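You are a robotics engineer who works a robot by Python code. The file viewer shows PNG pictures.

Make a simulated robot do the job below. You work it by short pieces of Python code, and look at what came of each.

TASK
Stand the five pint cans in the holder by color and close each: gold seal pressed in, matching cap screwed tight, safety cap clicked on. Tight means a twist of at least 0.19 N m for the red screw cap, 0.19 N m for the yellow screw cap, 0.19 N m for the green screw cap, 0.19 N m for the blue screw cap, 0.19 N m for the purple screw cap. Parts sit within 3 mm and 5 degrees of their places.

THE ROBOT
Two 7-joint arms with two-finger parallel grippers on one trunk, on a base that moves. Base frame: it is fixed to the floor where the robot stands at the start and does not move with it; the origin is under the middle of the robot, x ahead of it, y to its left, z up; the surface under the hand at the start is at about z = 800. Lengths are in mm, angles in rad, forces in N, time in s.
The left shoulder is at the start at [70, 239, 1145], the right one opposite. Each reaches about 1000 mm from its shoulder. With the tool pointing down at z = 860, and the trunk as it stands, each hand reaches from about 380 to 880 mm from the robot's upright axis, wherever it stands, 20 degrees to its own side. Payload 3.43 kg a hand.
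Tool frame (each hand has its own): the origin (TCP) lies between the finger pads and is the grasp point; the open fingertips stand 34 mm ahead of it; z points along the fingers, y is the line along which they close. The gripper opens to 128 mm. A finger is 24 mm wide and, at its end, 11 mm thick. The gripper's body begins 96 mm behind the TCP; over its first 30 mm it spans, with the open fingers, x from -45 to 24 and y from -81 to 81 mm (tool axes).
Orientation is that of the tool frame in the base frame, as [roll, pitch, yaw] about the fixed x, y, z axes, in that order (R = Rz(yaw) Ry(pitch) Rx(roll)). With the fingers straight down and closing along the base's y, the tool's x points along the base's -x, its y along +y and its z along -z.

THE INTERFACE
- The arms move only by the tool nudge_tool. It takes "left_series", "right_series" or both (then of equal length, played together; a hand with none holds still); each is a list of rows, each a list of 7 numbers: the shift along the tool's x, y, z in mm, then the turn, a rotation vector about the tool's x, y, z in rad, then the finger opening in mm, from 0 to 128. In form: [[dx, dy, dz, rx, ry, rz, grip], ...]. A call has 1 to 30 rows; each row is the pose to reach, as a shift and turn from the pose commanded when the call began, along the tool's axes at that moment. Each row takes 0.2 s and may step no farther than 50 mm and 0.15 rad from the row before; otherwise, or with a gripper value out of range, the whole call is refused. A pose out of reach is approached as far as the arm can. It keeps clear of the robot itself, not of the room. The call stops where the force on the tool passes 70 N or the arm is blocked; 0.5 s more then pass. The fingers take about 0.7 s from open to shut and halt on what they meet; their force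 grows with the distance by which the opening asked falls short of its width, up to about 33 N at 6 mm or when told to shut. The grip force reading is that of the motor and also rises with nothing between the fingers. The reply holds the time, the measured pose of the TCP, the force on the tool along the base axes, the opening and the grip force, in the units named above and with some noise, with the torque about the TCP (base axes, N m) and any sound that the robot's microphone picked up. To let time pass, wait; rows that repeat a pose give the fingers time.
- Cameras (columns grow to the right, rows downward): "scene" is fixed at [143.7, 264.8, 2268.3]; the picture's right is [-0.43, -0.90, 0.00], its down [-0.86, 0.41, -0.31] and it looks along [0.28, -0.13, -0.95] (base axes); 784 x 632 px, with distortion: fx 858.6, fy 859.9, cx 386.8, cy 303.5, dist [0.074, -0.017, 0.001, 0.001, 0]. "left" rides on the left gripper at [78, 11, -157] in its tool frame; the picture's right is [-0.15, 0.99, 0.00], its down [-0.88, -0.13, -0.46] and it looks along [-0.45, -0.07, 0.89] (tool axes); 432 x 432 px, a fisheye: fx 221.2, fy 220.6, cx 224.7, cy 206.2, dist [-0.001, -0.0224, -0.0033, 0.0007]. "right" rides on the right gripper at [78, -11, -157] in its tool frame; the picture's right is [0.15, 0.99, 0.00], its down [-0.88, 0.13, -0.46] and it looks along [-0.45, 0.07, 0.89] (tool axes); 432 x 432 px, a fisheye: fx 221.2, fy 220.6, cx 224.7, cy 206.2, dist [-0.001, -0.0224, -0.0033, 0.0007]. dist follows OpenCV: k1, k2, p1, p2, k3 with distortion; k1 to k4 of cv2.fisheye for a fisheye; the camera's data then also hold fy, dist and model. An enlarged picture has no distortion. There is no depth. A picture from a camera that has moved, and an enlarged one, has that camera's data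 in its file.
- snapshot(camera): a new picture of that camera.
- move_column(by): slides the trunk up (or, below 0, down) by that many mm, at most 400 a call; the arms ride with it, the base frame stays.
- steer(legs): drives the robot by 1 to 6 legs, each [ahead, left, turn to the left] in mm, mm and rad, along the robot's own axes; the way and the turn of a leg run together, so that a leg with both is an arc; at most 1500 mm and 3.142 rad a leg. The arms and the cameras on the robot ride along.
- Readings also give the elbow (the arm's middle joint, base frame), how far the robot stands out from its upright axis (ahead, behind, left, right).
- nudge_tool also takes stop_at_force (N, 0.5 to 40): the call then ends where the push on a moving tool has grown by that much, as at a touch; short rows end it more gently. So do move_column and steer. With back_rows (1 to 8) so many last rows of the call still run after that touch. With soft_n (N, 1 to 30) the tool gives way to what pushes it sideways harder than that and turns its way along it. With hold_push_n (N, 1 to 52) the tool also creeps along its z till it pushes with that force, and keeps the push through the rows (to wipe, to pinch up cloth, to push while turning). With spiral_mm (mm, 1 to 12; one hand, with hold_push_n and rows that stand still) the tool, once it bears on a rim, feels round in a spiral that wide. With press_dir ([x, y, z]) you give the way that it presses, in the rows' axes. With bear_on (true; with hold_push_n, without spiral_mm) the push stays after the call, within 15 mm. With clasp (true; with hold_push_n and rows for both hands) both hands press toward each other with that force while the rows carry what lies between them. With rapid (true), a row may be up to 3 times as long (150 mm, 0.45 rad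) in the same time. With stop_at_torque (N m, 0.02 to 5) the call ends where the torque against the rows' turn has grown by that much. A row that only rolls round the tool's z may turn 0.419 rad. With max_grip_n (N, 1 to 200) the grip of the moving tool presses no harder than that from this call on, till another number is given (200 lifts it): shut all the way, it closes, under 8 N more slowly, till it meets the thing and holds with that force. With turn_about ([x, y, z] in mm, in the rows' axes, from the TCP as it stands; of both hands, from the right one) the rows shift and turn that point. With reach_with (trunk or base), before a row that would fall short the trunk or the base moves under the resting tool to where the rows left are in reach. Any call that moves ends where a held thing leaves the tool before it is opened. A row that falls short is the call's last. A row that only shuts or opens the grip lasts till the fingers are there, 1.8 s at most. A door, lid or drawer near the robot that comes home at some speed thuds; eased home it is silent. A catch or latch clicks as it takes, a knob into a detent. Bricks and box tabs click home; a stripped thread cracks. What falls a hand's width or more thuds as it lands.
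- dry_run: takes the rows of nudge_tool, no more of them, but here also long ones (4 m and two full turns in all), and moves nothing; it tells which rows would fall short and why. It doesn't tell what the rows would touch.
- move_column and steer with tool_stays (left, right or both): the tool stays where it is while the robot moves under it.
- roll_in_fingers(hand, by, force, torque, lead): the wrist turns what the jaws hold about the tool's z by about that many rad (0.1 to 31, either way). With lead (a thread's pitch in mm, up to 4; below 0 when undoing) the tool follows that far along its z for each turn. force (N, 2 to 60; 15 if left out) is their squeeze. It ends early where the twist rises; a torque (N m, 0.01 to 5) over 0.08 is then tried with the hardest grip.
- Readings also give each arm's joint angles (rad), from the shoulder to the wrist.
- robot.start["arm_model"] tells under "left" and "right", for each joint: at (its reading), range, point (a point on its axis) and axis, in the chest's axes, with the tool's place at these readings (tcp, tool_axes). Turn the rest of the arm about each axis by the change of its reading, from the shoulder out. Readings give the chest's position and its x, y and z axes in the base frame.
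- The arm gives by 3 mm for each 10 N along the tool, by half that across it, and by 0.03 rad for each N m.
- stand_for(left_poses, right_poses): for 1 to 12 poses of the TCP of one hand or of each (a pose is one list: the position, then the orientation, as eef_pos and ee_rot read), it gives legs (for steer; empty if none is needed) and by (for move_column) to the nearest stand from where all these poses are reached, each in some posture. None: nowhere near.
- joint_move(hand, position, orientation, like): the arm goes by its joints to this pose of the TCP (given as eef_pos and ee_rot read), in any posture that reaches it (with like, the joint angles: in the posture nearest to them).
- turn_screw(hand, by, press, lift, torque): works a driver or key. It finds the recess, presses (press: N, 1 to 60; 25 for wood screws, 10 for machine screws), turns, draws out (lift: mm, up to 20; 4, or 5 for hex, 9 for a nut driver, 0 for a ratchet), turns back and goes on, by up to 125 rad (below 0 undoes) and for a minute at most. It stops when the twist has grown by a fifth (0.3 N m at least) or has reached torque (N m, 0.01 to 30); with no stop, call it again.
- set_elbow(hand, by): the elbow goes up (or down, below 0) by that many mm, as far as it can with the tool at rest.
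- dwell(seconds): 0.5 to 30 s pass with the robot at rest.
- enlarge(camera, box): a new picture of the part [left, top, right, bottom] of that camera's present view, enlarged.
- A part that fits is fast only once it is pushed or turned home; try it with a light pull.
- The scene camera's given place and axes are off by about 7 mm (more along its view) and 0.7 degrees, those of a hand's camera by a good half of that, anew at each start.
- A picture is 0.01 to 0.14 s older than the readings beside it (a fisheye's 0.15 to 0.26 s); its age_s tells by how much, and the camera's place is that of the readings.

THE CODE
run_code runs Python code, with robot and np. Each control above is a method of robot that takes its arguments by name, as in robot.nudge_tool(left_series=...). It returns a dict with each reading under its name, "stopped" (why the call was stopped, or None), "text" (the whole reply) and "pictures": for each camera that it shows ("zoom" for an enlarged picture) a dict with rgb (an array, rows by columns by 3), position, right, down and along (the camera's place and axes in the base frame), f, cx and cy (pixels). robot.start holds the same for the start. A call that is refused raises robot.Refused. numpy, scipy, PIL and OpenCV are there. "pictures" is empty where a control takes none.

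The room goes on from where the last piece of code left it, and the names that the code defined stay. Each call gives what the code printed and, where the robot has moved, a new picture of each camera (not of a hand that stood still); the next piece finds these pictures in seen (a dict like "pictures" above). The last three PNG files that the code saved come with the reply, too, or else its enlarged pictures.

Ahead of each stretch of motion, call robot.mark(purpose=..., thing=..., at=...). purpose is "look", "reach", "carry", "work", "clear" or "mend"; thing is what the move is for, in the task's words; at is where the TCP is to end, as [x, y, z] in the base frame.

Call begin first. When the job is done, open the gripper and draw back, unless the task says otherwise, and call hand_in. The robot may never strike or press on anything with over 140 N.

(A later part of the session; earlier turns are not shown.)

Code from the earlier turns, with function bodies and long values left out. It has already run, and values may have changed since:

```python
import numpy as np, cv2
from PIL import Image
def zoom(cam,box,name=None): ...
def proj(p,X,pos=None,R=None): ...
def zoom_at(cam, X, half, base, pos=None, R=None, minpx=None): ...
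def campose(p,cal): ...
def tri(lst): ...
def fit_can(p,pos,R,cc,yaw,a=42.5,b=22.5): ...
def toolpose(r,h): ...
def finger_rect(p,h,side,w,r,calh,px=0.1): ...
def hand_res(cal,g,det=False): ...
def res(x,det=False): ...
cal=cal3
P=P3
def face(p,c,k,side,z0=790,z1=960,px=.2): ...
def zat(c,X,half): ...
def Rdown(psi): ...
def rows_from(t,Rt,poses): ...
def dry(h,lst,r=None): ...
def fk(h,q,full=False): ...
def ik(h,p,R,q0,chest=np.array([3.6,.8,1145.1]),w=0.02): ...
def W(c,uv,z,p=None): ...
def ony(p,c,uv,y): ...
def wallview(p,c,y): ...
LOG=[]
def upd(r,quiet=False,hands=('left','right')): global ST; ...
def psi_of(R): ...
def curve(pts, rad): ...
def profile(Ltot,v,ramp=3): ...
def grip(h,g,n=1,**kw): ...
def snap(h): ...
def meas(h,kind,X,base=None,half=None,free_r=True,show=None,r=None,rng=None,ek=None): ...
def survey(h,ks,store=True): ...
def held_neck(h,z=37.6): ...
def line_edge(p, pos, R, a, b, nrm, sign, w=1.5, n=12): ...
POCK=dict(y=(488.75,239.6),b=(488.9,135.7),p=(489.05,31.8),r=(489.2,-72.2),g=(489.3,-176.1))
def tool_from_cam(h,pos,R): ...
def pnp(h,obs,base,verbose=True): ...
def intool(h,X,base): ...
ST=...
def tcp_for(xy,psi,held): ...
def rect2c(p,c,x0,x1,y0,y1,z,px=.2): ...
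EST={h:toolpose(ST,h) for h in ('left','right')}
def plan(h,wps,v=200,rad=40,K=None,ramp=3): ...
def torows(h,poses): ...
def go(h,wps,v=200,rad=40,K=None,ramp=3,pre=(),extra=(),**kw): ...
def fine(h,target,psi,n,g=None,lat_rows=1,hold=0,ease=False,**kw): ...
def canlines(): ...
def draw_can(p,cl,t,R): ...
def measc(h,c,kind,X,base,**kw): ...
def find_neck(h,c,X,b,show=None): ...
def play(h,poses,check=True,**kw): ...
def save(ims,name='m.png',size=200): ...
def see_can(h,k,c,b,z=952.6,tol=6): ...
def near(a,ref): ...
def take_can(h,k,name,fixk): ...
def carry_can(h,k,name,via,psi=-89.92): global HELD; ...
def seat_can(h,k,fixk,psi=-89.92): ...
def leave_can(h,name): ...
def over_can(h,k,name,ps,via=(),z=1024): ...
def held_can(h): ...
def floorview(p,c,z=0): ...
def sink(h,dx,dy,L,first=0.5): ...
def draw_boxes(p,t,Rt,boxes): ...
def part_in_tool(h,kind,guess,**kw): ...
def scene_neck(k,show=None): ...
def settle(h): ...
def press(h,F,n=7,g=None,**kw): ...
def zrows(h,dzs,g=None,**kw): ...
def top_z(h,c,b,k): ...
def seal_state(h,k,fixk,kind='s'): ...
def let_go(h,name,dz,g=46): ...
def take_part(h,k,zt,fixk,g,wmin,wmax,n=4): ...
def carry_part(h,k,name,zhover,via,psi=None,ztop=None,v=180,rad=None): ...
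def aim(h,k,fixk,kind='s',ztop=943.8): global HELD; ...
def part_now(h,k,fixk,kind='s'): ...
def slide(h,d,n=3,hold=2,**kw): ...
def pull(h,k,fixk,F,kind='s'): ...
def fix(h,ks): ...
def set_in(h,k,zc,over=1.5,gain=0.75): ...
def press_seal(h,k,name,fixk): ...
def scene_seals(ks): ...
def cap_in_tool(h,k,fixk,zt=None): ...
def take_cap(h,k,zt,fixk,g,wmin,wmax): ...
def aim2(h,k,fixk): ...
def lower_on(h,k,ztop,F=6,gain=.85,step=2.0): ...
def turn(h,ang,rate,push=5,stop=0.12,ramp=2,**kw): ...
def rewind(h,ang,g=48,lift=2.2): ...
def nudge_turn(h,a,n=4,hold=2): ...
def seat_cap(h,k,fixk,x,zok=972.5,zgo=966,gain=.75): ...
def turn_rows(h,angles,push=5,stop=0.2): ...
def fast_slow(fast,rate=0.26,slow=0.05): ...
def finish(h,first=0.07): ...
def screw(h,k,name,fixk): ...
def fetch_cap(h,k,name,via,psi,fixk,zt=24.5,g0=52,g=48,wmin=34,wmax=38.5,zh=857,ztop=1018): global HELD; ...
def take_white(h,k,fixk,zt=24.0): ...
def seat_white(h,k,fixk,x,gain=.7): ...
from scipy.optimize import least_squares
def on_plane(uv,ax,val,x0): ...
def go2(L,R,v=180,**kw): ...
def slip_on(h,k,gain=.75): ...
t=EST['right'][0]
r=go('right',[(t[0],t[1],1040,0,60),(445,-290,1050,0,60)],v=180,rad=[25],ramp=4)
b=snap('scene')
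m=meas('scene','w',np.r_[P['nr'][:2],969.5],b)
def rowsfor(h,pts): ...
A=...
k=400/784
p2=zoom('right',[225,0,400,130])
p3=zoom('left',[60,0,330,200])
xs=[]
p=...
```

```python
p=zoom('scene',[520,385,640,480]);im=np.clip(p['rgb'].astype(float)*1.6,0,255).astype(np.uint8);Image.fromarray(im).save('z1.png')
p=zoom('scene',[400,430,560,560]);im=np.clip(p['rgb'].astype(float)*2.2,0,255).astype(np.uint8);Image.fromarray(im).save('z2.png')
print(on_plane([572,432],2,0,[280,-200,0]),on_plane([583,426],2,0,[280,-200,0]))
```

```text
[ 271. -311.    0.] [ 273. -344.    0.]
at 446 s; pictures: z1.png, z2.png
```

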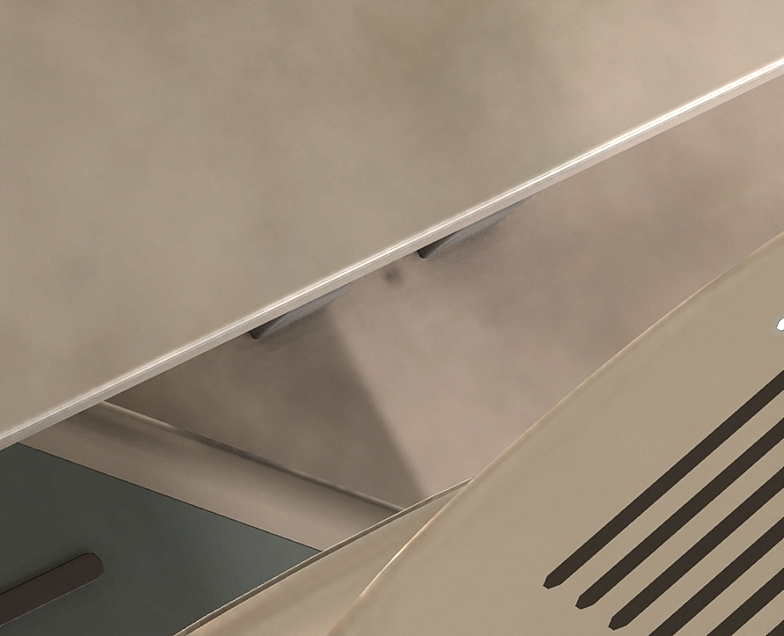

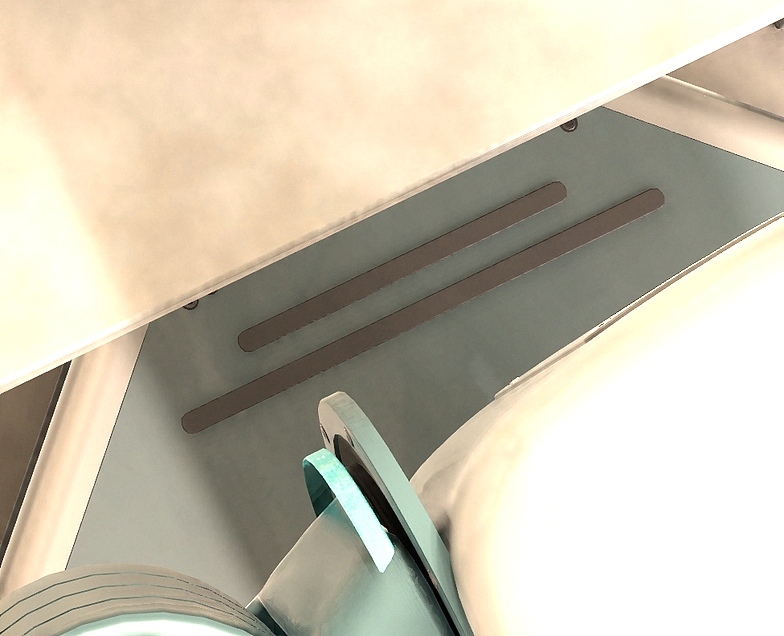

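```python
def zray(p,uv,z):
    pos,R=campose(p,cal['scene'])
    f=lambda x:proj(p,np.r_[x,z],pos,R)[0]-np.array(uv)
    return least_squares(f,[200,0]).x.round(0)
p1=zoom('scene',[520,385,640,480]);p2=zoom('scene',[400,430,560,560]);p3=zoom('scene',[360,480,460,580],'z3.png')
print('feet',zray(p1,(253,338),0),zray(p1,(345,293),0),zray(p1,(422,258),0))
for z in (0,100,200,300):
    print(z,'right edge',zray(p1,(100,402),z),zray(p1,(405,510),z),'left edge',zray(p2,(68,362),z),zray(p2,(0,555),z),'screws',zray(p2,(190,302),z),zray(p2,(569,123),z))
pr=zoom('right',[235,0,300,60],'z4.png')
```

```text
feet [ 278. -274.] [ 279. -316.] [ 278. -351.]
0 right edge [ 282. -207.] [ 193. -296.] left edge [281. 143.] [208. 216.] screws [282.  72.] [ 280. -151.]
100 right edge [ 275. -186.] [ 191. -271.] left edge [275. 148.] [205. 218.] screws [275.  80.] [ 274. -132.]
200 right edge [ 269. -165.] [ 189. -246.] left edge [269. 154.] [202. 221.] screws [269.  89.] [ 268. -114.]
300 right edge [ 263. -144.] [ 187. -221.] left edge [263. 159.] [200. 223.] screws [263.  98.] [262. -95.]
at 446 s; pictures: z3.png, z4.png
```

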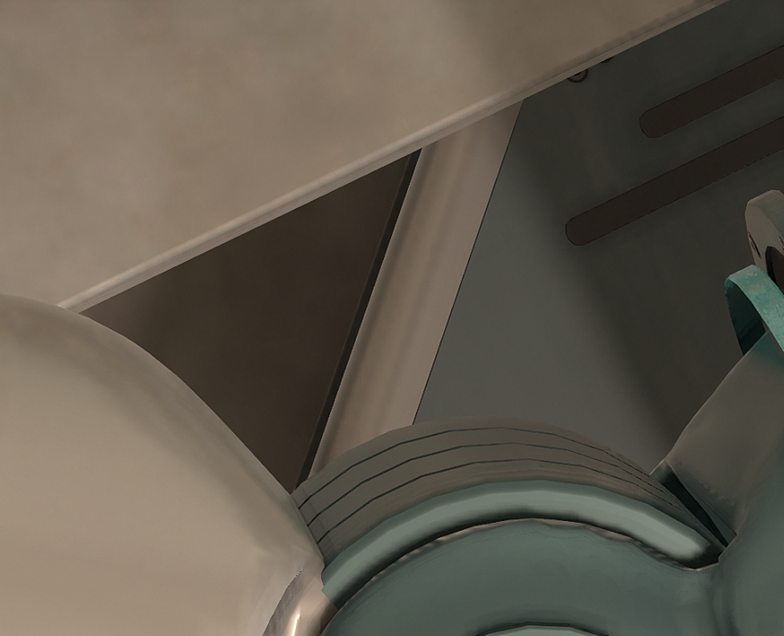

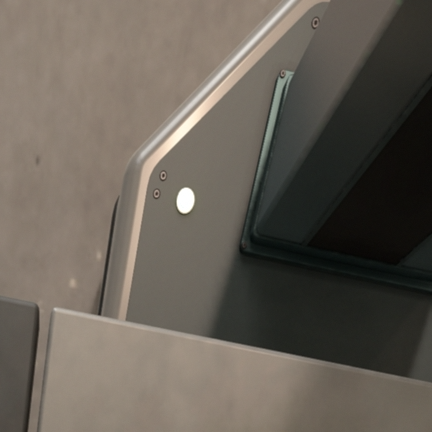

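```python
robot.mark(purpose='reach',thing='safety cap for the blue can',at=[920.4,323.5,844])
r=upd(robot.steer(legs=[[72,0,0]]))
print([l for l in r['text'].split('\n') if l.startswith(('robot x','chest'))])
for h in ('left','right'): EST[h]=toolpose(ST,h)
c,bb=fix('left',['wy','cb','wp','wr'])
b=snap('scene');m=meas('scene','w',P['w1'],b);print(m['c'],m['n']);P['w1']=np.r_[m['c'][:2],820.]
W=[(720,338,1000,0,60),(880,336,925,0,60),(920.4,327,895,0,60),(920.4,324.5,863,0,60)]
pl,el=plan('left',W+[(920.4,323.5,843,0,60)],180,[70,35,16,3],None,4)
print(robot.dry_run(left_series=torows('left',pl))['text']);print(np.round([p[0] for p in pl]))
```

```text
L [ 613.5  262.3 1032. ] psi -0.49 tilt [-0.17  0.21] w 60.3 g 0.0 F [-0.5, 1.2, -0.3] T [-0.01, -0.03, 0.0]
R [ 516.2 -292.  1050. ] psi -0.15 tilt [-0.11  0.09] w 60.3 g 0.0 F [-0.4, -0.4, -0.6] T [0.0, -0.01, -0.02]
  t 447.4 stopped: None | stops so far: 1, the hardest at 75 N
['robot x, y, heading: [104.1, 3.0, -0.002]', 'chest position: [107.4, 0.5, 1150.5]', 'chest axes: [[1.0, -0.0045, -0.0029], [0.0045, 1.0, 0.0001], [0.0029, -0.0002, 1.0]]']
fix [ 615.11  261.18 1031.75] psi -0.56 tilt [-0.02  0.05] est-true [-1.6  1.1  0.3] read-true [-1.6  1.1  0.3] {'wy': 0.01, 'cb': 0.06, 'wp': 0.04} bad []
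[920.36699253 323.52727737 819.97077772] 90
every row is in reach
[[ 620.  265. 1030.]
 [ 635.  276. 1026.]
 [ 657.  292. 1019.]
 [ 683.  310. 1011.]
 [ 711.  324. 1001.]
 [ 741.  333.  989.]
 [ 772.  337.  976.]
 [ 802.  337.  961.]
 [ 833.  337.  947.]
 [ 863.  336.  933.]
 [ 892.  333.  916.]
 [ 916.  328.  895.]
 [ 920.  325.  868.]
 [ 920.  324.  850.]
 [ 920.  324.  843.]]
at 447 s; pictures: scene, right, left, 1662_zoom.png, 1663_zoom.png, 1665_zoom.png
```

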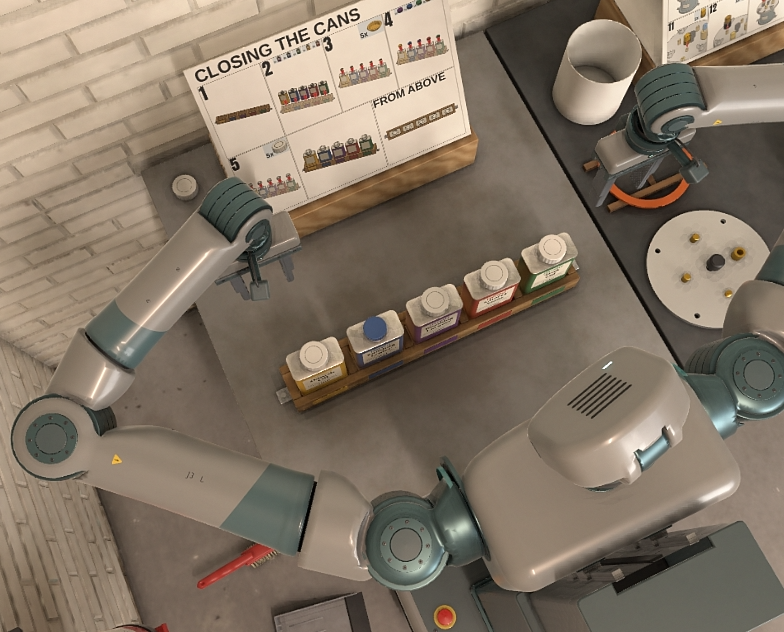

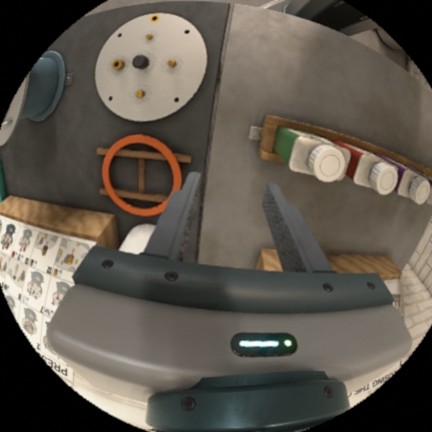

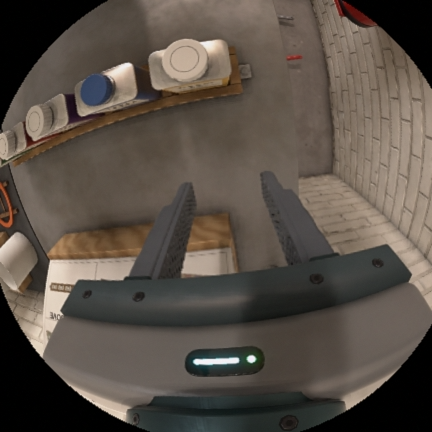

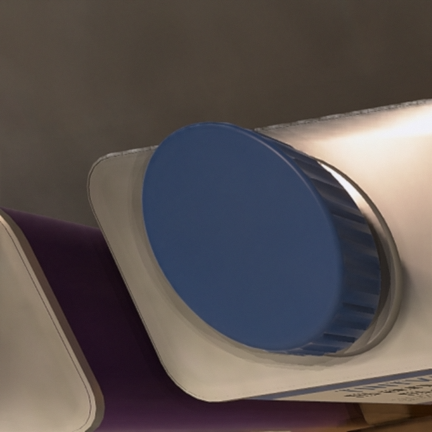

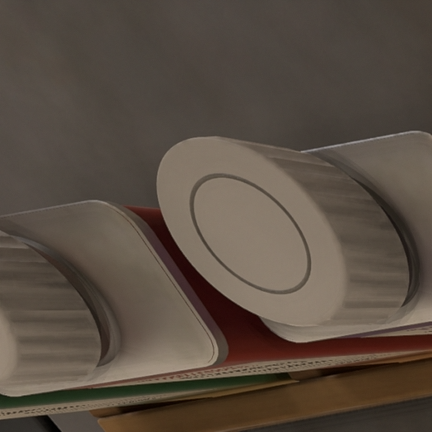

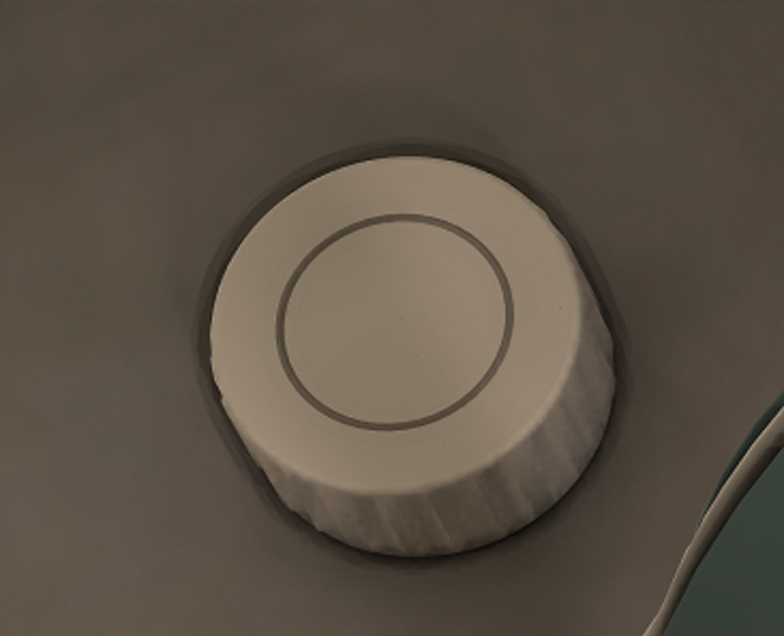

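```python
W[-1]=(920.4,325.5,864,0,60)
r=go('left',W,v=170,rad=[70,35,16],ramp=4);settle('left');print(r['left_elbow'])
c,bb=fix('left',['w1'])
m=measc('left',c,'w',P['w1'],bb);print(m['c'],m['c3'],m['n'])
Image.fromarray(bb['rgb']).save('l.png')
```

```text
L [919.3 327.5 864.6] psi 0.03 tilt [-0.29  0.09] w 60.3 g 0.0 F [-0.7, 0.8, -0.7] T [0.02, 0.0, 0.02]
  t 451.7 stopped: None | left joints allow a turn about the tool's z of: [3.142, -2.793] stops so far: 1, the hardest at 75 N
L [919.2 327.5 864.5] psi 0.03 tilt [-0.29  0.09] w 60.3 g 0.0 F [-0.2, 0.5, -0.5] T [-0.01, 0.0, 0.02]
  t 452.2 stopped: None | stops so far: 1, the hardest at 75 N
[585.4, 377.0, 1124.2]
fix [918.71 326.63 863.09] psi -0.21 tilt [-0.24  0.04] est-true [ 1.7 -1.1  0.9] read-true [0.5 0.9 1.4] {'w1': 0.06} bad []
[920.38852976 323.52938328 820.        ] [920.70880218 323.48423814 819.1877282 ] 90
at 452 s; pictures: scene, left, l.png
```

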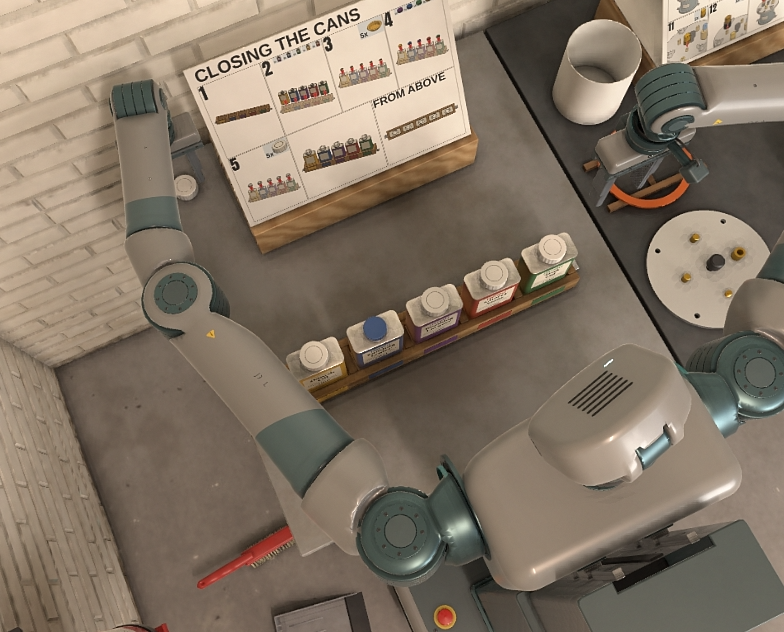

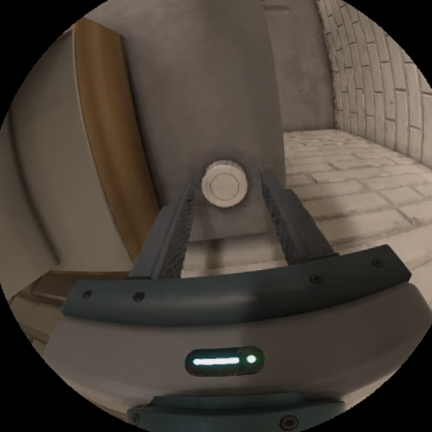

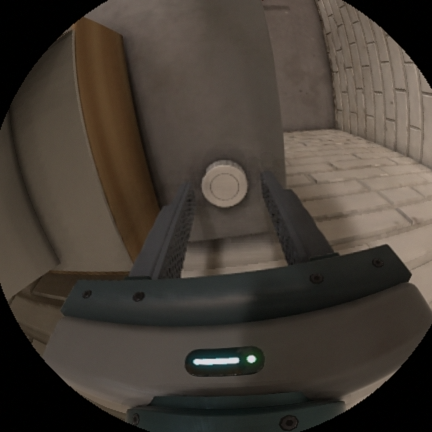

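```python
HELD=take_white('left','w1',[])
print(HELD)
t,Rt=toolpose(ST,'left');EST['left']=(t-[0.4,0.8,0],Rt)
x,y=tcp_for(P['nb'][:2],0,HELD)
via=[(919,329,895,0),(860,338,935,0),(690,336,1015,0),(570,190,1030,0)]
pl,el=plan('left',via+[(x,y,1028,0),(x,y,989.5+HELD[2],0)],180,[18,35,60,50,13],None,4)
print(robot.dry_run(left_series=torows('left',pl))['text']);print(np.round([p[0] for p in pl]))
```

```text
fix [918.7  326.64 863.11] psi -0.21 tilt [-0.24  0.04] est-true [ 0. -0. -0.] read-true [0.5 0.9 1.4] {'w1': 0.07} bad []
[0.02 0.01 0.  ] 90
L [921.7 324.7 844.4] psi 0.44 tilt [-0.11 -0.09] w 55.4 g 0.0 F [0.3, -0.2, 0.5] T [0.02, -0.04, 0.02]
  t 453.8 stopped: None | left joints allow a turn about the tool's z of: [3.142, -2.793] stops so far: 1, the hardest at 75 N
L [921.5 324.6 844. ] psi 0.44 tilt [-0.23 -0.04] w 42.3 g 33.1 F [0.1, -0.9, -0.4] T [0.01, 0.0, -0.03]
  t 454.8 stopped: None | left joints allow a turn about the tool's z of: [3.142, -2.793] stops so far: 1, the hardest at 75 N
w in tool [-8.200e-01 -2.000e-02  2.406e+01] n 90
[-8.15303236e-01 -2.02578593e-02  2.40617270e+01]
every row is in reach
[[ 921.  324.  851.]
 [ 920.  326.  870.]
 [ 913.  330.  897.]
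 [ 886.  334.  918.]
 [ 856.  337.  936.]
 [ 825.  338.  951.]
 [ 793.  337.  966.]
 [ 762.  337.  981.]
 [ 730.  336.  996.]
 [ 699.  327. 1008.]
 [ 671.  309. 1016.]
 [ 647.  284. 1020.]
 [ 625.  257. 1023.]
 [ 603.  230. 1026.]
 [ 579.  204. 1028.]
 [ 553.  181. 1029.]
 [ 526.  161. 1029.]
 [ 501.  145. 1028.]
 [ 488.  137. 1020.]
 [ 487.  136. 1014.]]
at 455 s; pictures: scene, left, m.png
```

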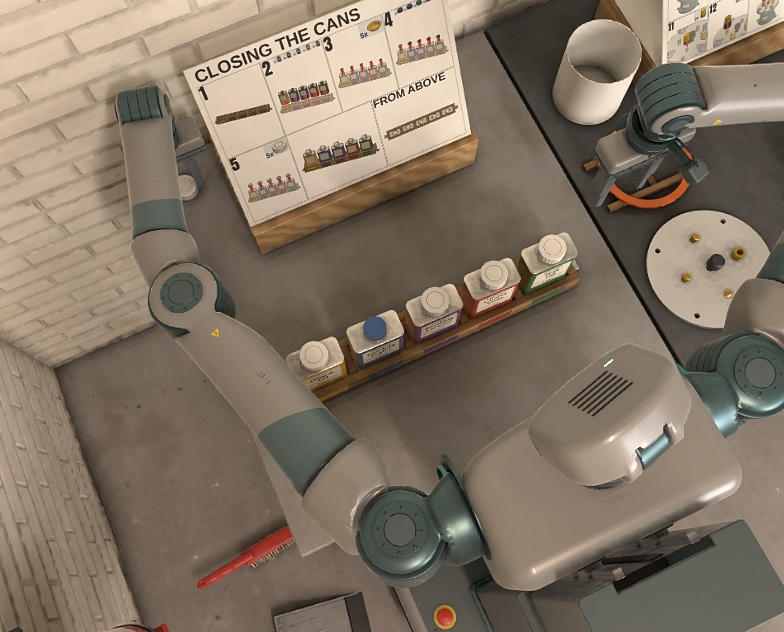

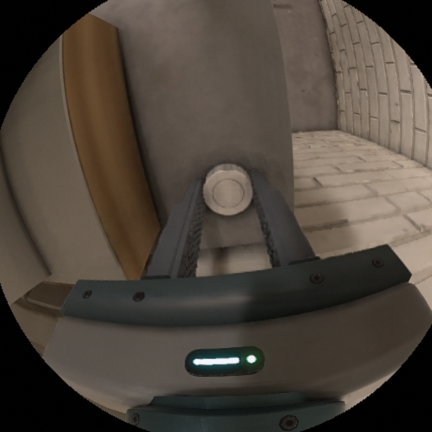

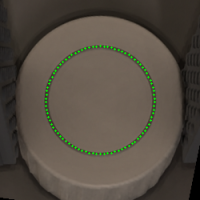

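```python
carry_part('left','nb','safety cap for the blue can',989.5+HELD[2],via,psi=0,rad=[18,35,60,50],ztop=1028)
FK=['wy','wp','wr','wg']
x=aim('left','nb',FK,'w')
```

```text
L [ 484.9  138.5 1011.5] psi -0.03 tilt [0.06 0.03] w 42.3 g 33.0 F [0.1, 0.2, -0.2] T [0.0, -0.02, -0.02]
  t 460.1 stopped: None | left joints allow a turn about the tool's z of: [4.887, -1.222] stops so far: 1, the hardest at 75 N
L [ 485.1  138.5 1011.4] psi -0.03 tilt [0.06 0.03] w 42.3 g 32.8 F [-0.3, 0.3, 0.6] T [0.0, -0.01, 0.0]
  t 460.6 stopped: None | stops so far: 1, the hardest at 75 N
fix [ 484.84  137.89 1011.84] psi -0.20 tilt [ 0.02 -0.01] est-true [ 2.6 -1.7  1.7] read-true [ 0.3  0.6 -0.4] {'wy': 0.01, 'wp': 0.02, 'wr': 0.03, 'wg': 0.02} bad []
w in tool [-0.72  0.05 23.83] n 90
part [485.57 137.93 988.01] neck [488.29 136.16 961.6 ] can top [488.2  136.15   1.55  42.85  23.02]
at 461 s; pictures: scene, left, m.png
```

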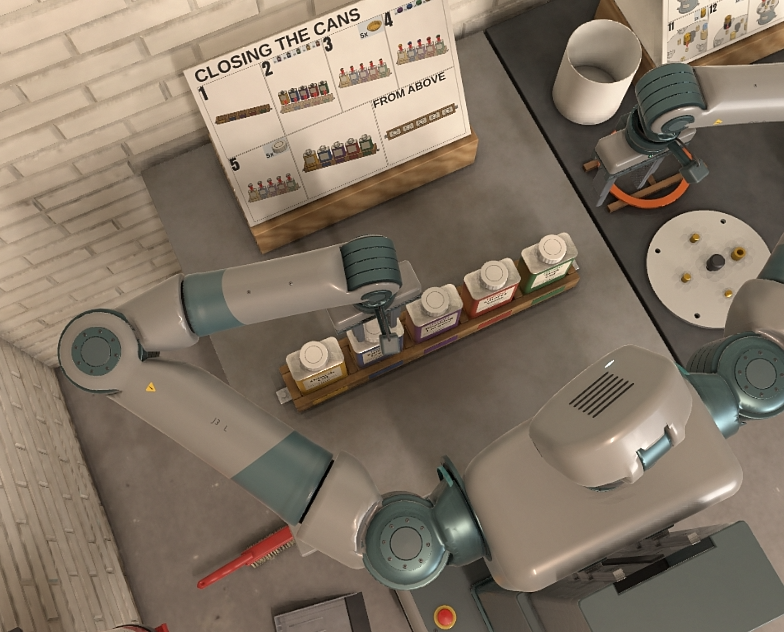

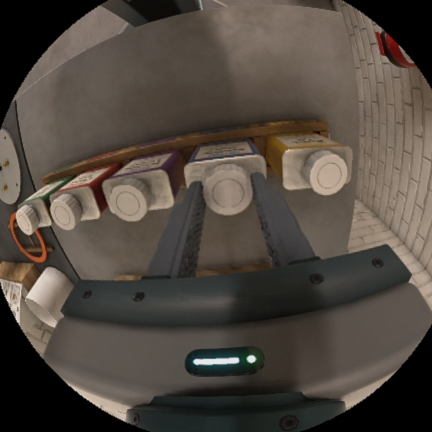

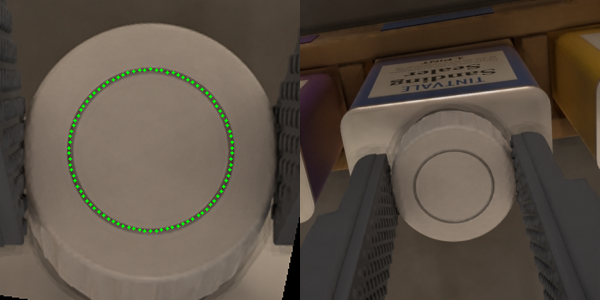

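```python
P['nb'][:2]=[488.25,136.15]
t,Rt=EST['left'];tx=tcp_for(P['nb'][:2],0,HELD);d=.7*(tx-t[:2])
r=slide('left',np.r_[d,-.8],n=2,hold=0,stop_at_force=6);settle('left')
x=aim('left','nb',FK,'w')
```

```text
L [ 487.8  136.7 1010.6] psi -0.03 tilt [0.06 0.03] w 42.3 g 33.4 F [-0.1, -0.4, -0.6] T [0.0, -0.05, -0.01]
  t 461.4 stopped: None | left joints allow a turn about the tool's z of: [4.887, -1.222] stops so far: 1, the hardest at 75 N
L [ 487.8  136.7 1010.6] psi -0.03 tilt [0.06 0.03] w 42.3 g 32.9 F [0.3, -0.2, 0.9] T [0.0, -0.02, 0.04]
  t 461.9 stopped: None | stops so far: 1, the hardest at 75 N
fix [ 487.98  136.52 1011.03] psi -0.21 tilt [ 0.09 -0.03] est-true [-1.3  0.1  0. ] read-true [-0.2  0.2 -0.4] {'wy': 0.03, 'wp': 0.06, 'wr': 0.04, 'wg': 0.02} bad []
w in tool [-0.71  0.04 23.83] n 90
part [488.73 136.54 987.2 ] neck [488.25 136.15 961.6 ] can top [488.46 136.16   1.55  42.86  23.18]
at 462 s; pictures: scene, left, m.png
```

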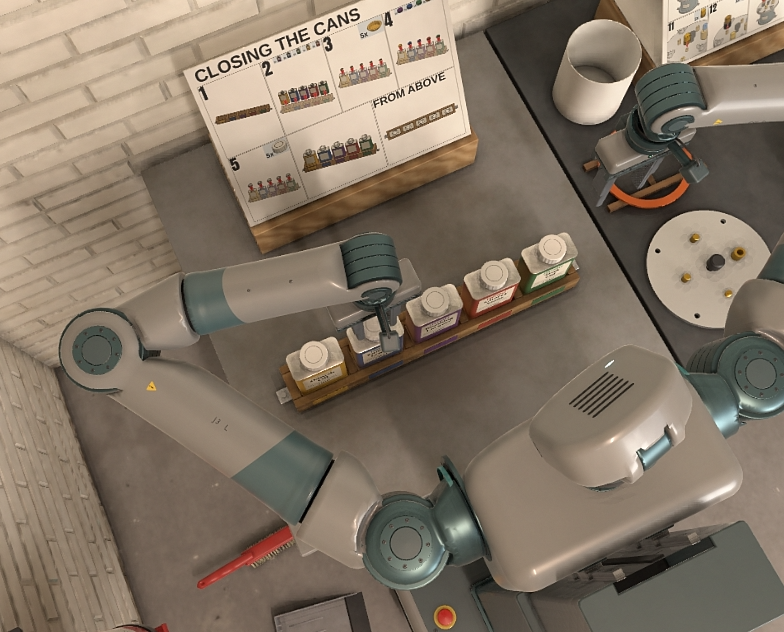

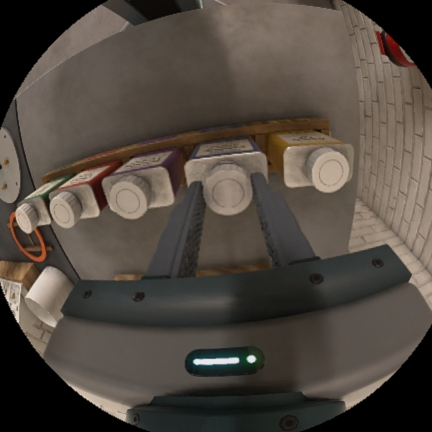

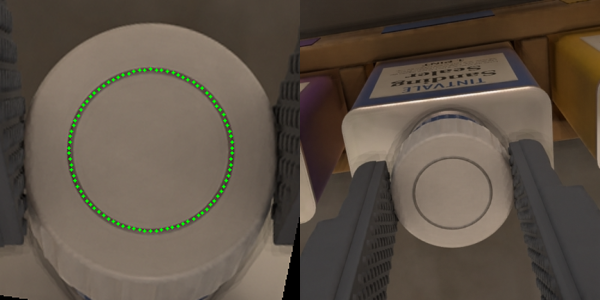

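```python
r=slip_on('left','nb',gain=.7)
x=aim('left','nb',FK,'w')
```

```text
L [488.5 135.5 995.8] psi -0.03 tilt [0.06 0.03] w 42.3 g 33.3 F [0.2, 0.1, 1.5] T [0.04, 0.02, 0.0]
  t 464.7 stopped: stopped in row 11 (left hand): the force on the tool changed by as much as was asked; the commanded pose now lies on the row's line, as far along as the tool got | left joints allow a turn about the tool's z of: [4.887, -1.222] stops so far: 1, the hardest at 75 N stopped in row 11 (left hand): the force on the tool changed by as much as was asked; the commanded pose now lies on the row's line, as far along as the tool got
fix [487.56 135.79 995.09] psi -0.22 tilt [ 0.02 -0.  ] est-true [ 0.9 -0.3  0.7] read-true [ 0.9 -0.3  0.7] {'wy': 0.01, 'wp': 0.03, 'wr': 0.02, 'wg': 0.03} bad []
w in tool [-0.7   0.04 23.81] n 90
part [488.27 135.83 971.28] neck [488.25 136.15 961.6 ] can top [488.39 136.1    1.55  42.83  23.16]
at 465 s; pictures: scene, left, m.png
```

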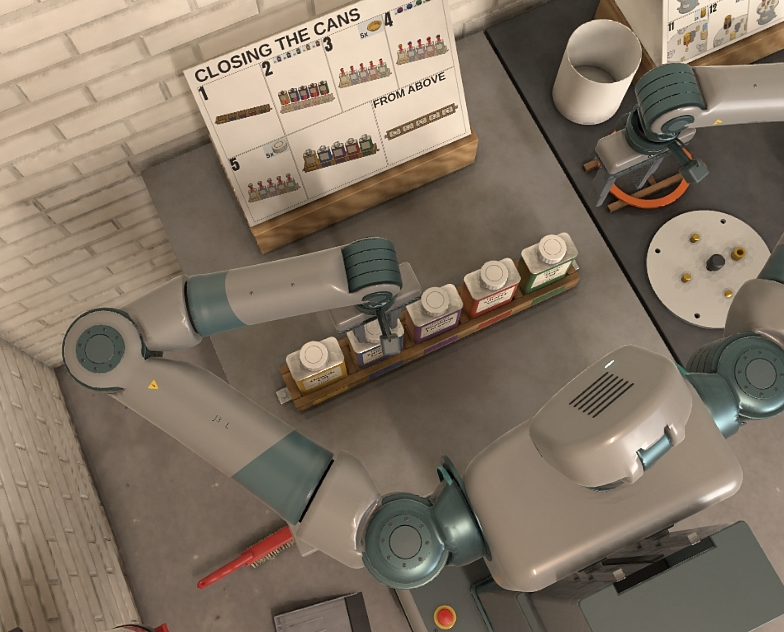

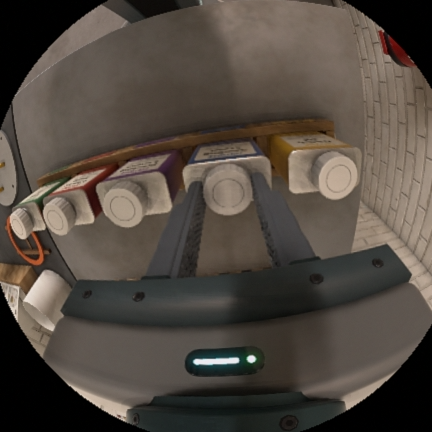

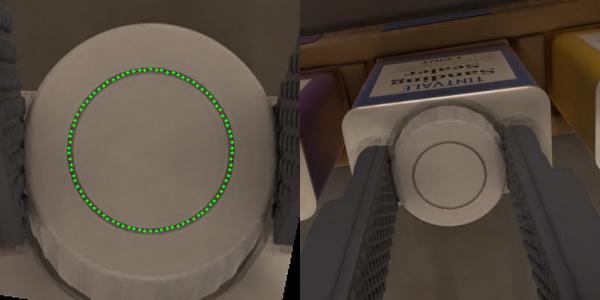

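```python
t=EST['left'][0]
robot.mark(purpose='work',thing='safety cap on the blue can',at=[t[0],t[1],t[2]-3])
r=press('left',36,n=8)
X=part_now('left','nb',FK,'w');Fz=r['left_contact_force'][2]
if 'snap' in r['text'] and X[2]<970.2:
    HELD=np.array([HELD[0],HELD[1],EST['left'][0][2]-X[2]])
    f,X=pull('left','nb',FK,Fz-4.8,'w');print(f,X)
```

```text
L [487.8 137.3 991.3] psi -0.38 tilt [ 0.57 -0.04] w 42.7 g 33.1 F [1.2, 3.1, 32.4] T [0.09, -0.06, -0.16]
  t 466.5 stopped: None | left joints allow a turn about the tool's z of: [4.887, -1.222] heard: snap stops so far: 1, the hardest at 75 N
fix [487.24 136.17 991.16] psi -0.50 tilt [0.6  0.01] est-true [0.6 1.1 0.1] read-true [0.6 1.1 0.1] {'wy': 0.03, 'wp': 0.06, 'wr': 0.03} bad []
w in tool [-0.86  0.05 21.18] n 90
centre [488.32 136.22 969.99] neck [488.25 136.15 961.6 ]
L [486.3 136.3 993.7] psi 0.03 tilt [0.29 0.09] w 42.3 g 32.8 F [-0.3, 0.6, -4.2] T [0.02, -0.01, 0.01]
  t 468.2 stopped: None | left joints allow a turn about the tool's z of: [4.887, -1.222] stops so far: 1, the hardest at 75 N
  mean force [0.17, 0.09, -4.06]
fix [486.66 136.15 993.89] psi 0.06 tilt [0.24 0.08] est-true [-0.4  0.2 -0.2] read-true [-0.4  0.2 -0.2] {'wy': 0.01, 'wp': 0.03, 'wr': 0.03, 'wg': 0.02} bad []
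w in tool [-0.97  0.03 20.77] n 90
centre [487.71 136.21 973.13] neck [488.25 136.15 961.6 ]
-4.06 [487.71142393 136.21024107 973.13055314]
at 468 s; pictures: scene, m.png
```

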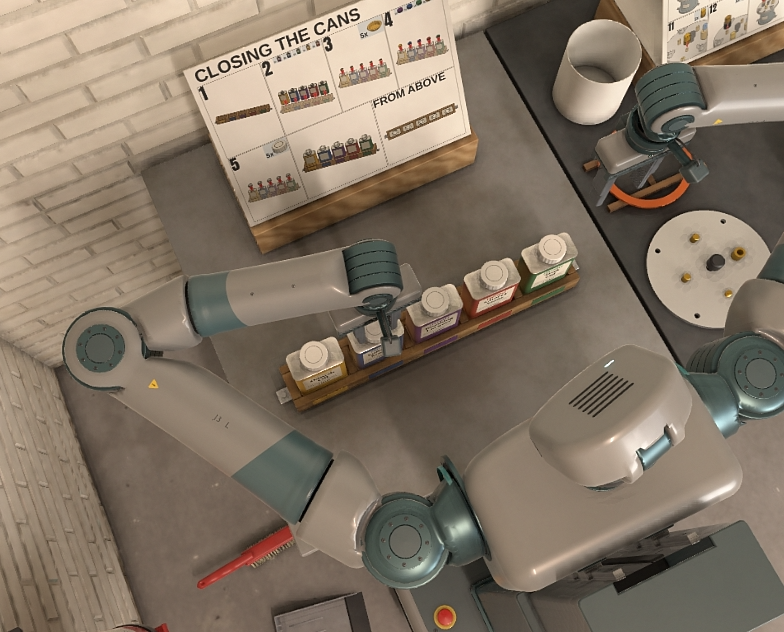

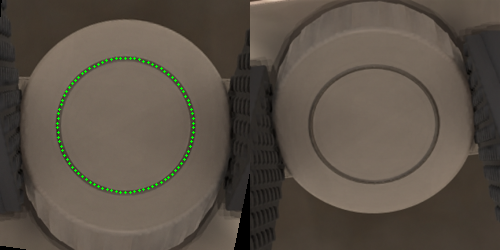

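```python
r=let_go('left','safety cap on the blue can',5.4,60)
assert r['left_width']>57
bl=snap('left');c,bb=fix('left',FK)
m=measc('left',c,'w',np.r_[P['nb'][:2],969.5],bb);print('wb near',m['c'].round(2),m['c3'].round(2),m['n'])
t=EST['left'][0]
robot.mark(purpose='clear',thing='safety cap on the blue can',at=[560,370,1085])
r=go('left',[(t[0]+1,t[1],1050,0,60),(560,370,1085,0,60)],v=180,rad=[28],ramp=4);settle('left')
b=snap('scene');sh=[]
for k in 'ybprg':
    m=meas('scene','w',np.r_[P['n'+k][:2],969.5],b,show=sh);print(k,m['c'].round(2),'pocket',POCK[k],'n',m['n'],'r %.3f'%m['r']);P['w'+k]=m['c'].copy()
save(sh,size=200)
zoom('scene',[265,205,605,425],'z1.png')
```

```text
L [488.3 136.8 989. ] psi 0.03 tilt [0.17 0.09] w 60.4 g 0.0 F [1.0, 0.3, -0.2] T [-0.01, -0.01, -0.03]
  t 469.3 stopped: None | left joints allow a turn about the tool's z of: [4.887, -1.222] stops so far: 1, the hardest at 75 N
fix [487.06 136.02 989.5 ] psi 0.05 tilt [0.17 0.13] est-true [-0.4  0.1 -1. ] read-true [ 1.2  0.8 -0.5] {'wy': 0.03, 'wp': 0.04, 'wr': 0.03} bad []
wb near [487.85 136.93 969.5 ] [487.54 136.95 970.18] 90
L [ 559.4  371.3 1084.2] psi 0.09 tilt [ 0.06 -0.09] w 60.4 g 0.1 F [-0.5, 0.9, 0.6] T [0.01, -0.03, -0.02]
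  t 472.3 stopped: None | left joints allow a turn about the tool's z of: [4.014, -1.92] stops so far: 1, the hardest at 75 N
L [ 559.4  371.4 1084.1] psi 0.09 tilt [ 0.06 -0.09] w 60.4 g 0.0 F [-0.6, 0.7, 0.4] T [-0.04, 0.0, 0.0]
  t 472.8 stopped: None | stops so far: 1, the hardest at 75 N
y [488.46 240.41 969.5 ] pocket (488.75, 239.6) n 90 r 13.456
b [487.75 136.95 969.5 ] pocket (488.9, 135.7) n 90 r 13.462
p [488.25  31.92 969.5 ] pocket (489.05, 31.8) n 90 r 13.453
r [488.68 -71.97 969.5 ] pocket (489.2, -72.2) n 90 r 13.463
g [ 488.61 -176.02  969.5 ] pocket (489.3, -176.1) n 90 r 13.466
at 473 s; pictures: scene, left, m.png, z1.png
```

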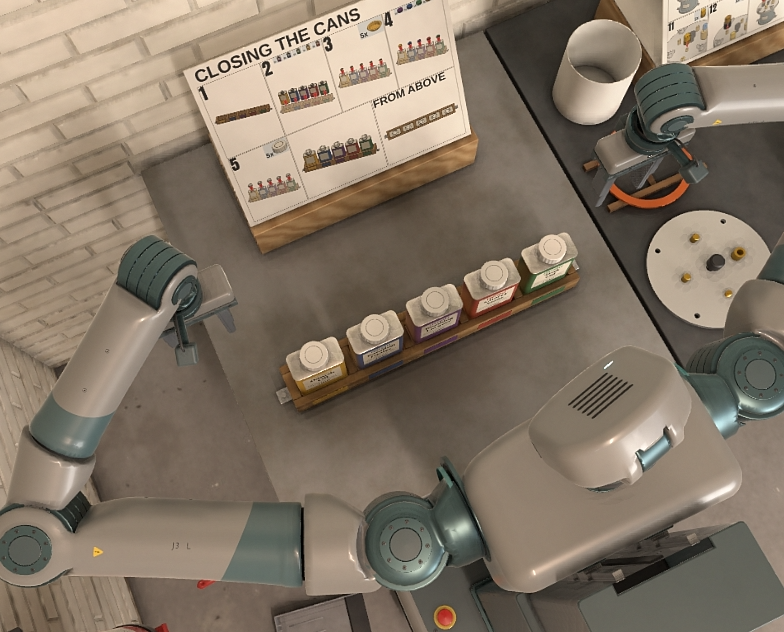

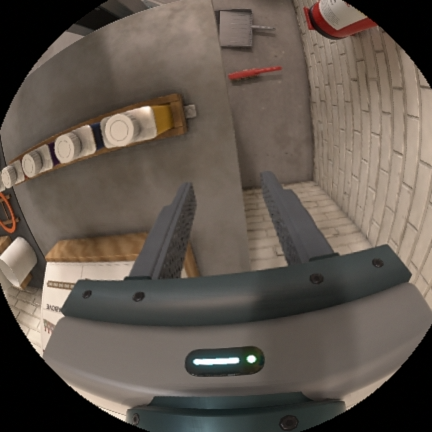

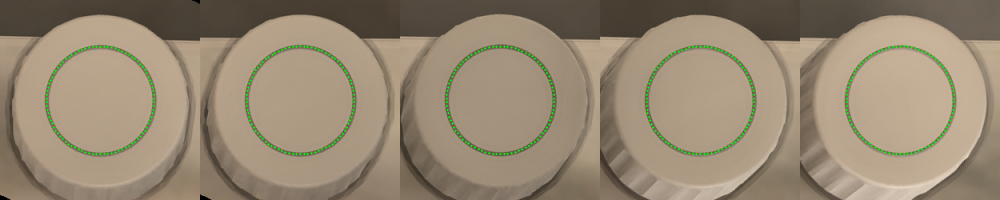

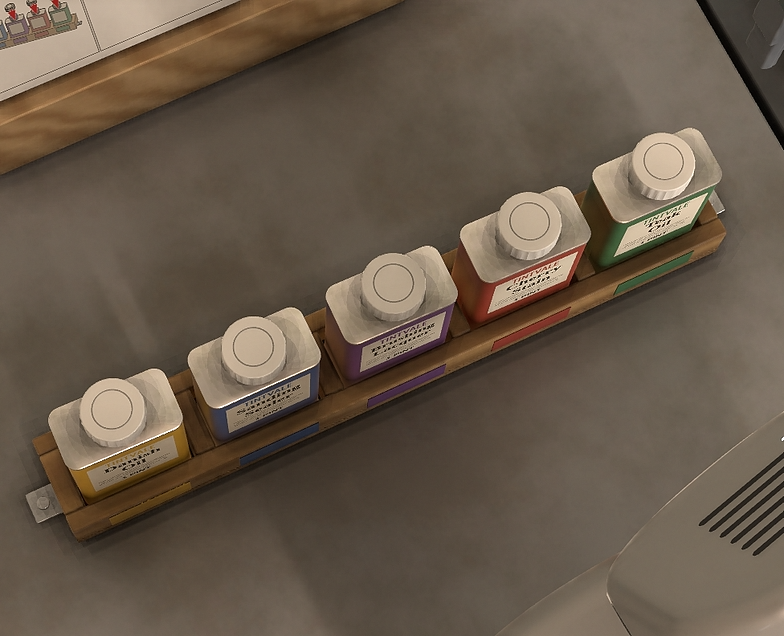

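```python
for h,keys in (('left',['wy','wp','wr']),('right',['wg','wr','wp','wy'])):
    c,bb=fix(h,keys)
    for k in 'ybprg':
        try:
            m=measc(h,c,'w',P['w'+k],bb);pos,_=campose(bb,c)
            ps,_=campose(b,cal['scene'])
            d1=(m['c']-pos)/(m['c'][2]-pos[2]);d2=(P['w'+k]-ps)/(P['w'+k][2]-ps[2])
            dd=(d1-d2)[:2];dz=-(m['c']-P['w'+k])[:2]@dd/(dd@dd)
            print(h,k,'top z %.2f'%(969.5+dz),'n',m['n'])
        except Exception as e: print(h,k,e)
sh=[]
for k in 'ybprg':
    pz=zoom_at('scene',np.r_[P['w'+k][:2],950],58,b,*campose(b,cal['scene']));x=fit_can(pz,*campose(pz,cal['scene']),np.r_[P['w'+k][:2],943.8],np.pi/2,43,23)
    print(k,'can top',x[:2].round(2),'yaw %.1f'%(np.degrees(x[2])-90),'off pocket',(x[:2]-POCK[k]).round(1))
s0=robot.start['pictures']['scene']['rgb'];Image.fromarray(np.hstack([s0,b['rgb']])).save('cmp.png')
p=zoom('left',[0,85,200,215]);q=zoom('right',[240,105,432,215]);save([p['rgb'],q['rgb']],size=600)
```

```text
fix [ 558.6   370.4  1084.03] psi -0.07 tilt [ 0.   -0.24] est-true [ 1.4 -0.4  1. ] read-true [0.8 1.  0.1] {'wy': 0.05, 'wp': 0.03} bad []
left y top z 969.25 n 90
left b top z 969.38 n 90
left p top z 969.51 n 90
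left r top z 969.69 n 90
left g -1 is not a number from 0 to 432
fix [ 517.51 -292.22 1050.13] psi -0.20 tilt [-0.18  0.06] est-true [-1.3  0.2 -0.1] read-true [-0.2  0.2  0.4] {'wg': 0.02, 'wr': 0.02} bad []
right y 451 is not a number from 0 to 432
right b 435 is not a number from 0 to 432
right p top z 969.39 n 90
right r top z 969.49 n 90
right g top z 969.53 n 90
y can top [488.23 240.28] yaw -1.4 off pocket [-0.5  0.7]
b can top [487.57 136.84] yaw -0.3 off pocket [-1.3  1.1]
p can top [488.17  31.86] yaw -0.9 off pocket [-0.9  0.1]
r can top [488.43 -71.98] yaw -1.3 off pocket [-0.8  0.2]
g can top [ 488.34 -175.97] yaw -0.9 off pocket [-1.   0.1]
at 473 s; pictures: cmp.png, m.png
```

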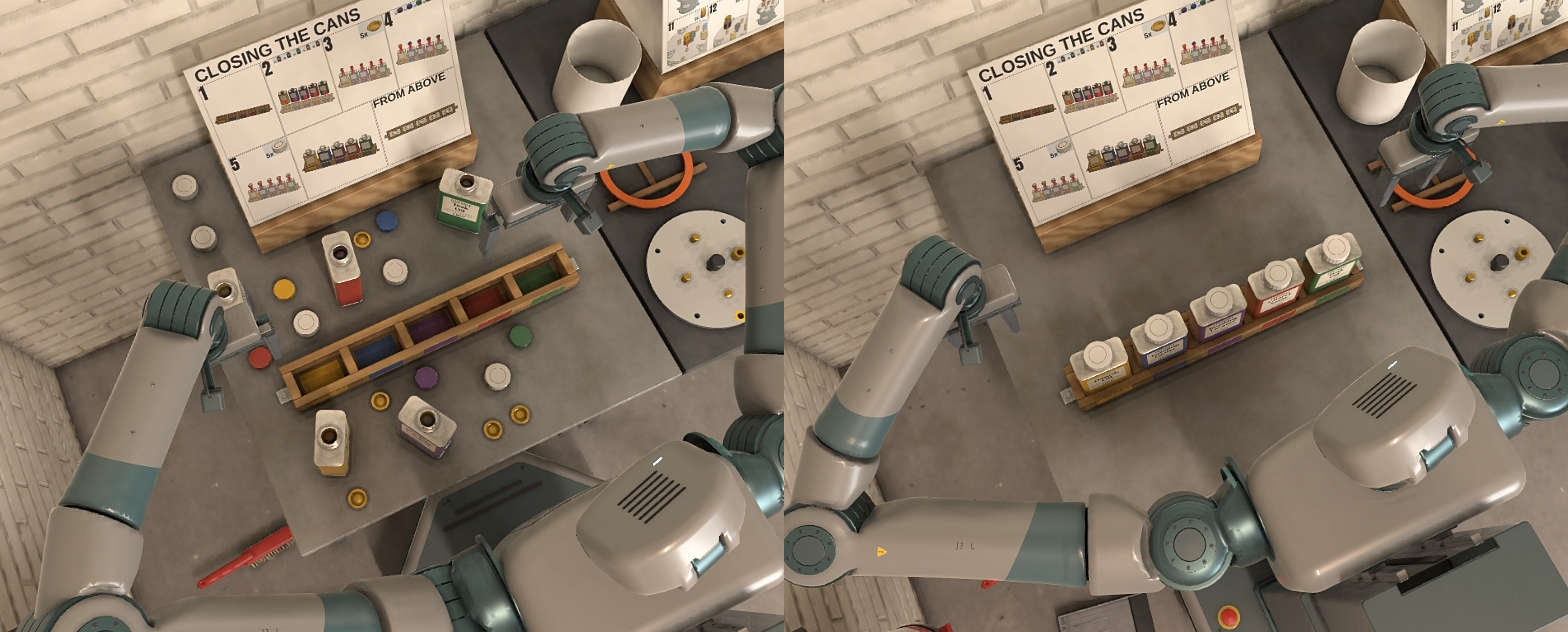

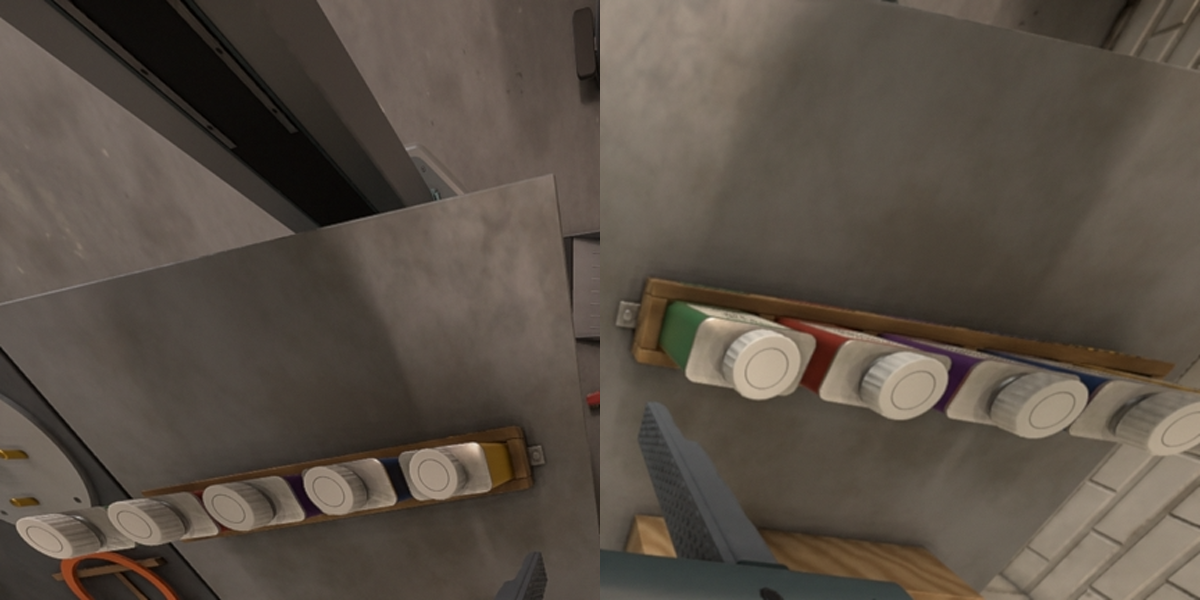

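Request:
hand_in()

```text
Handed in.
```

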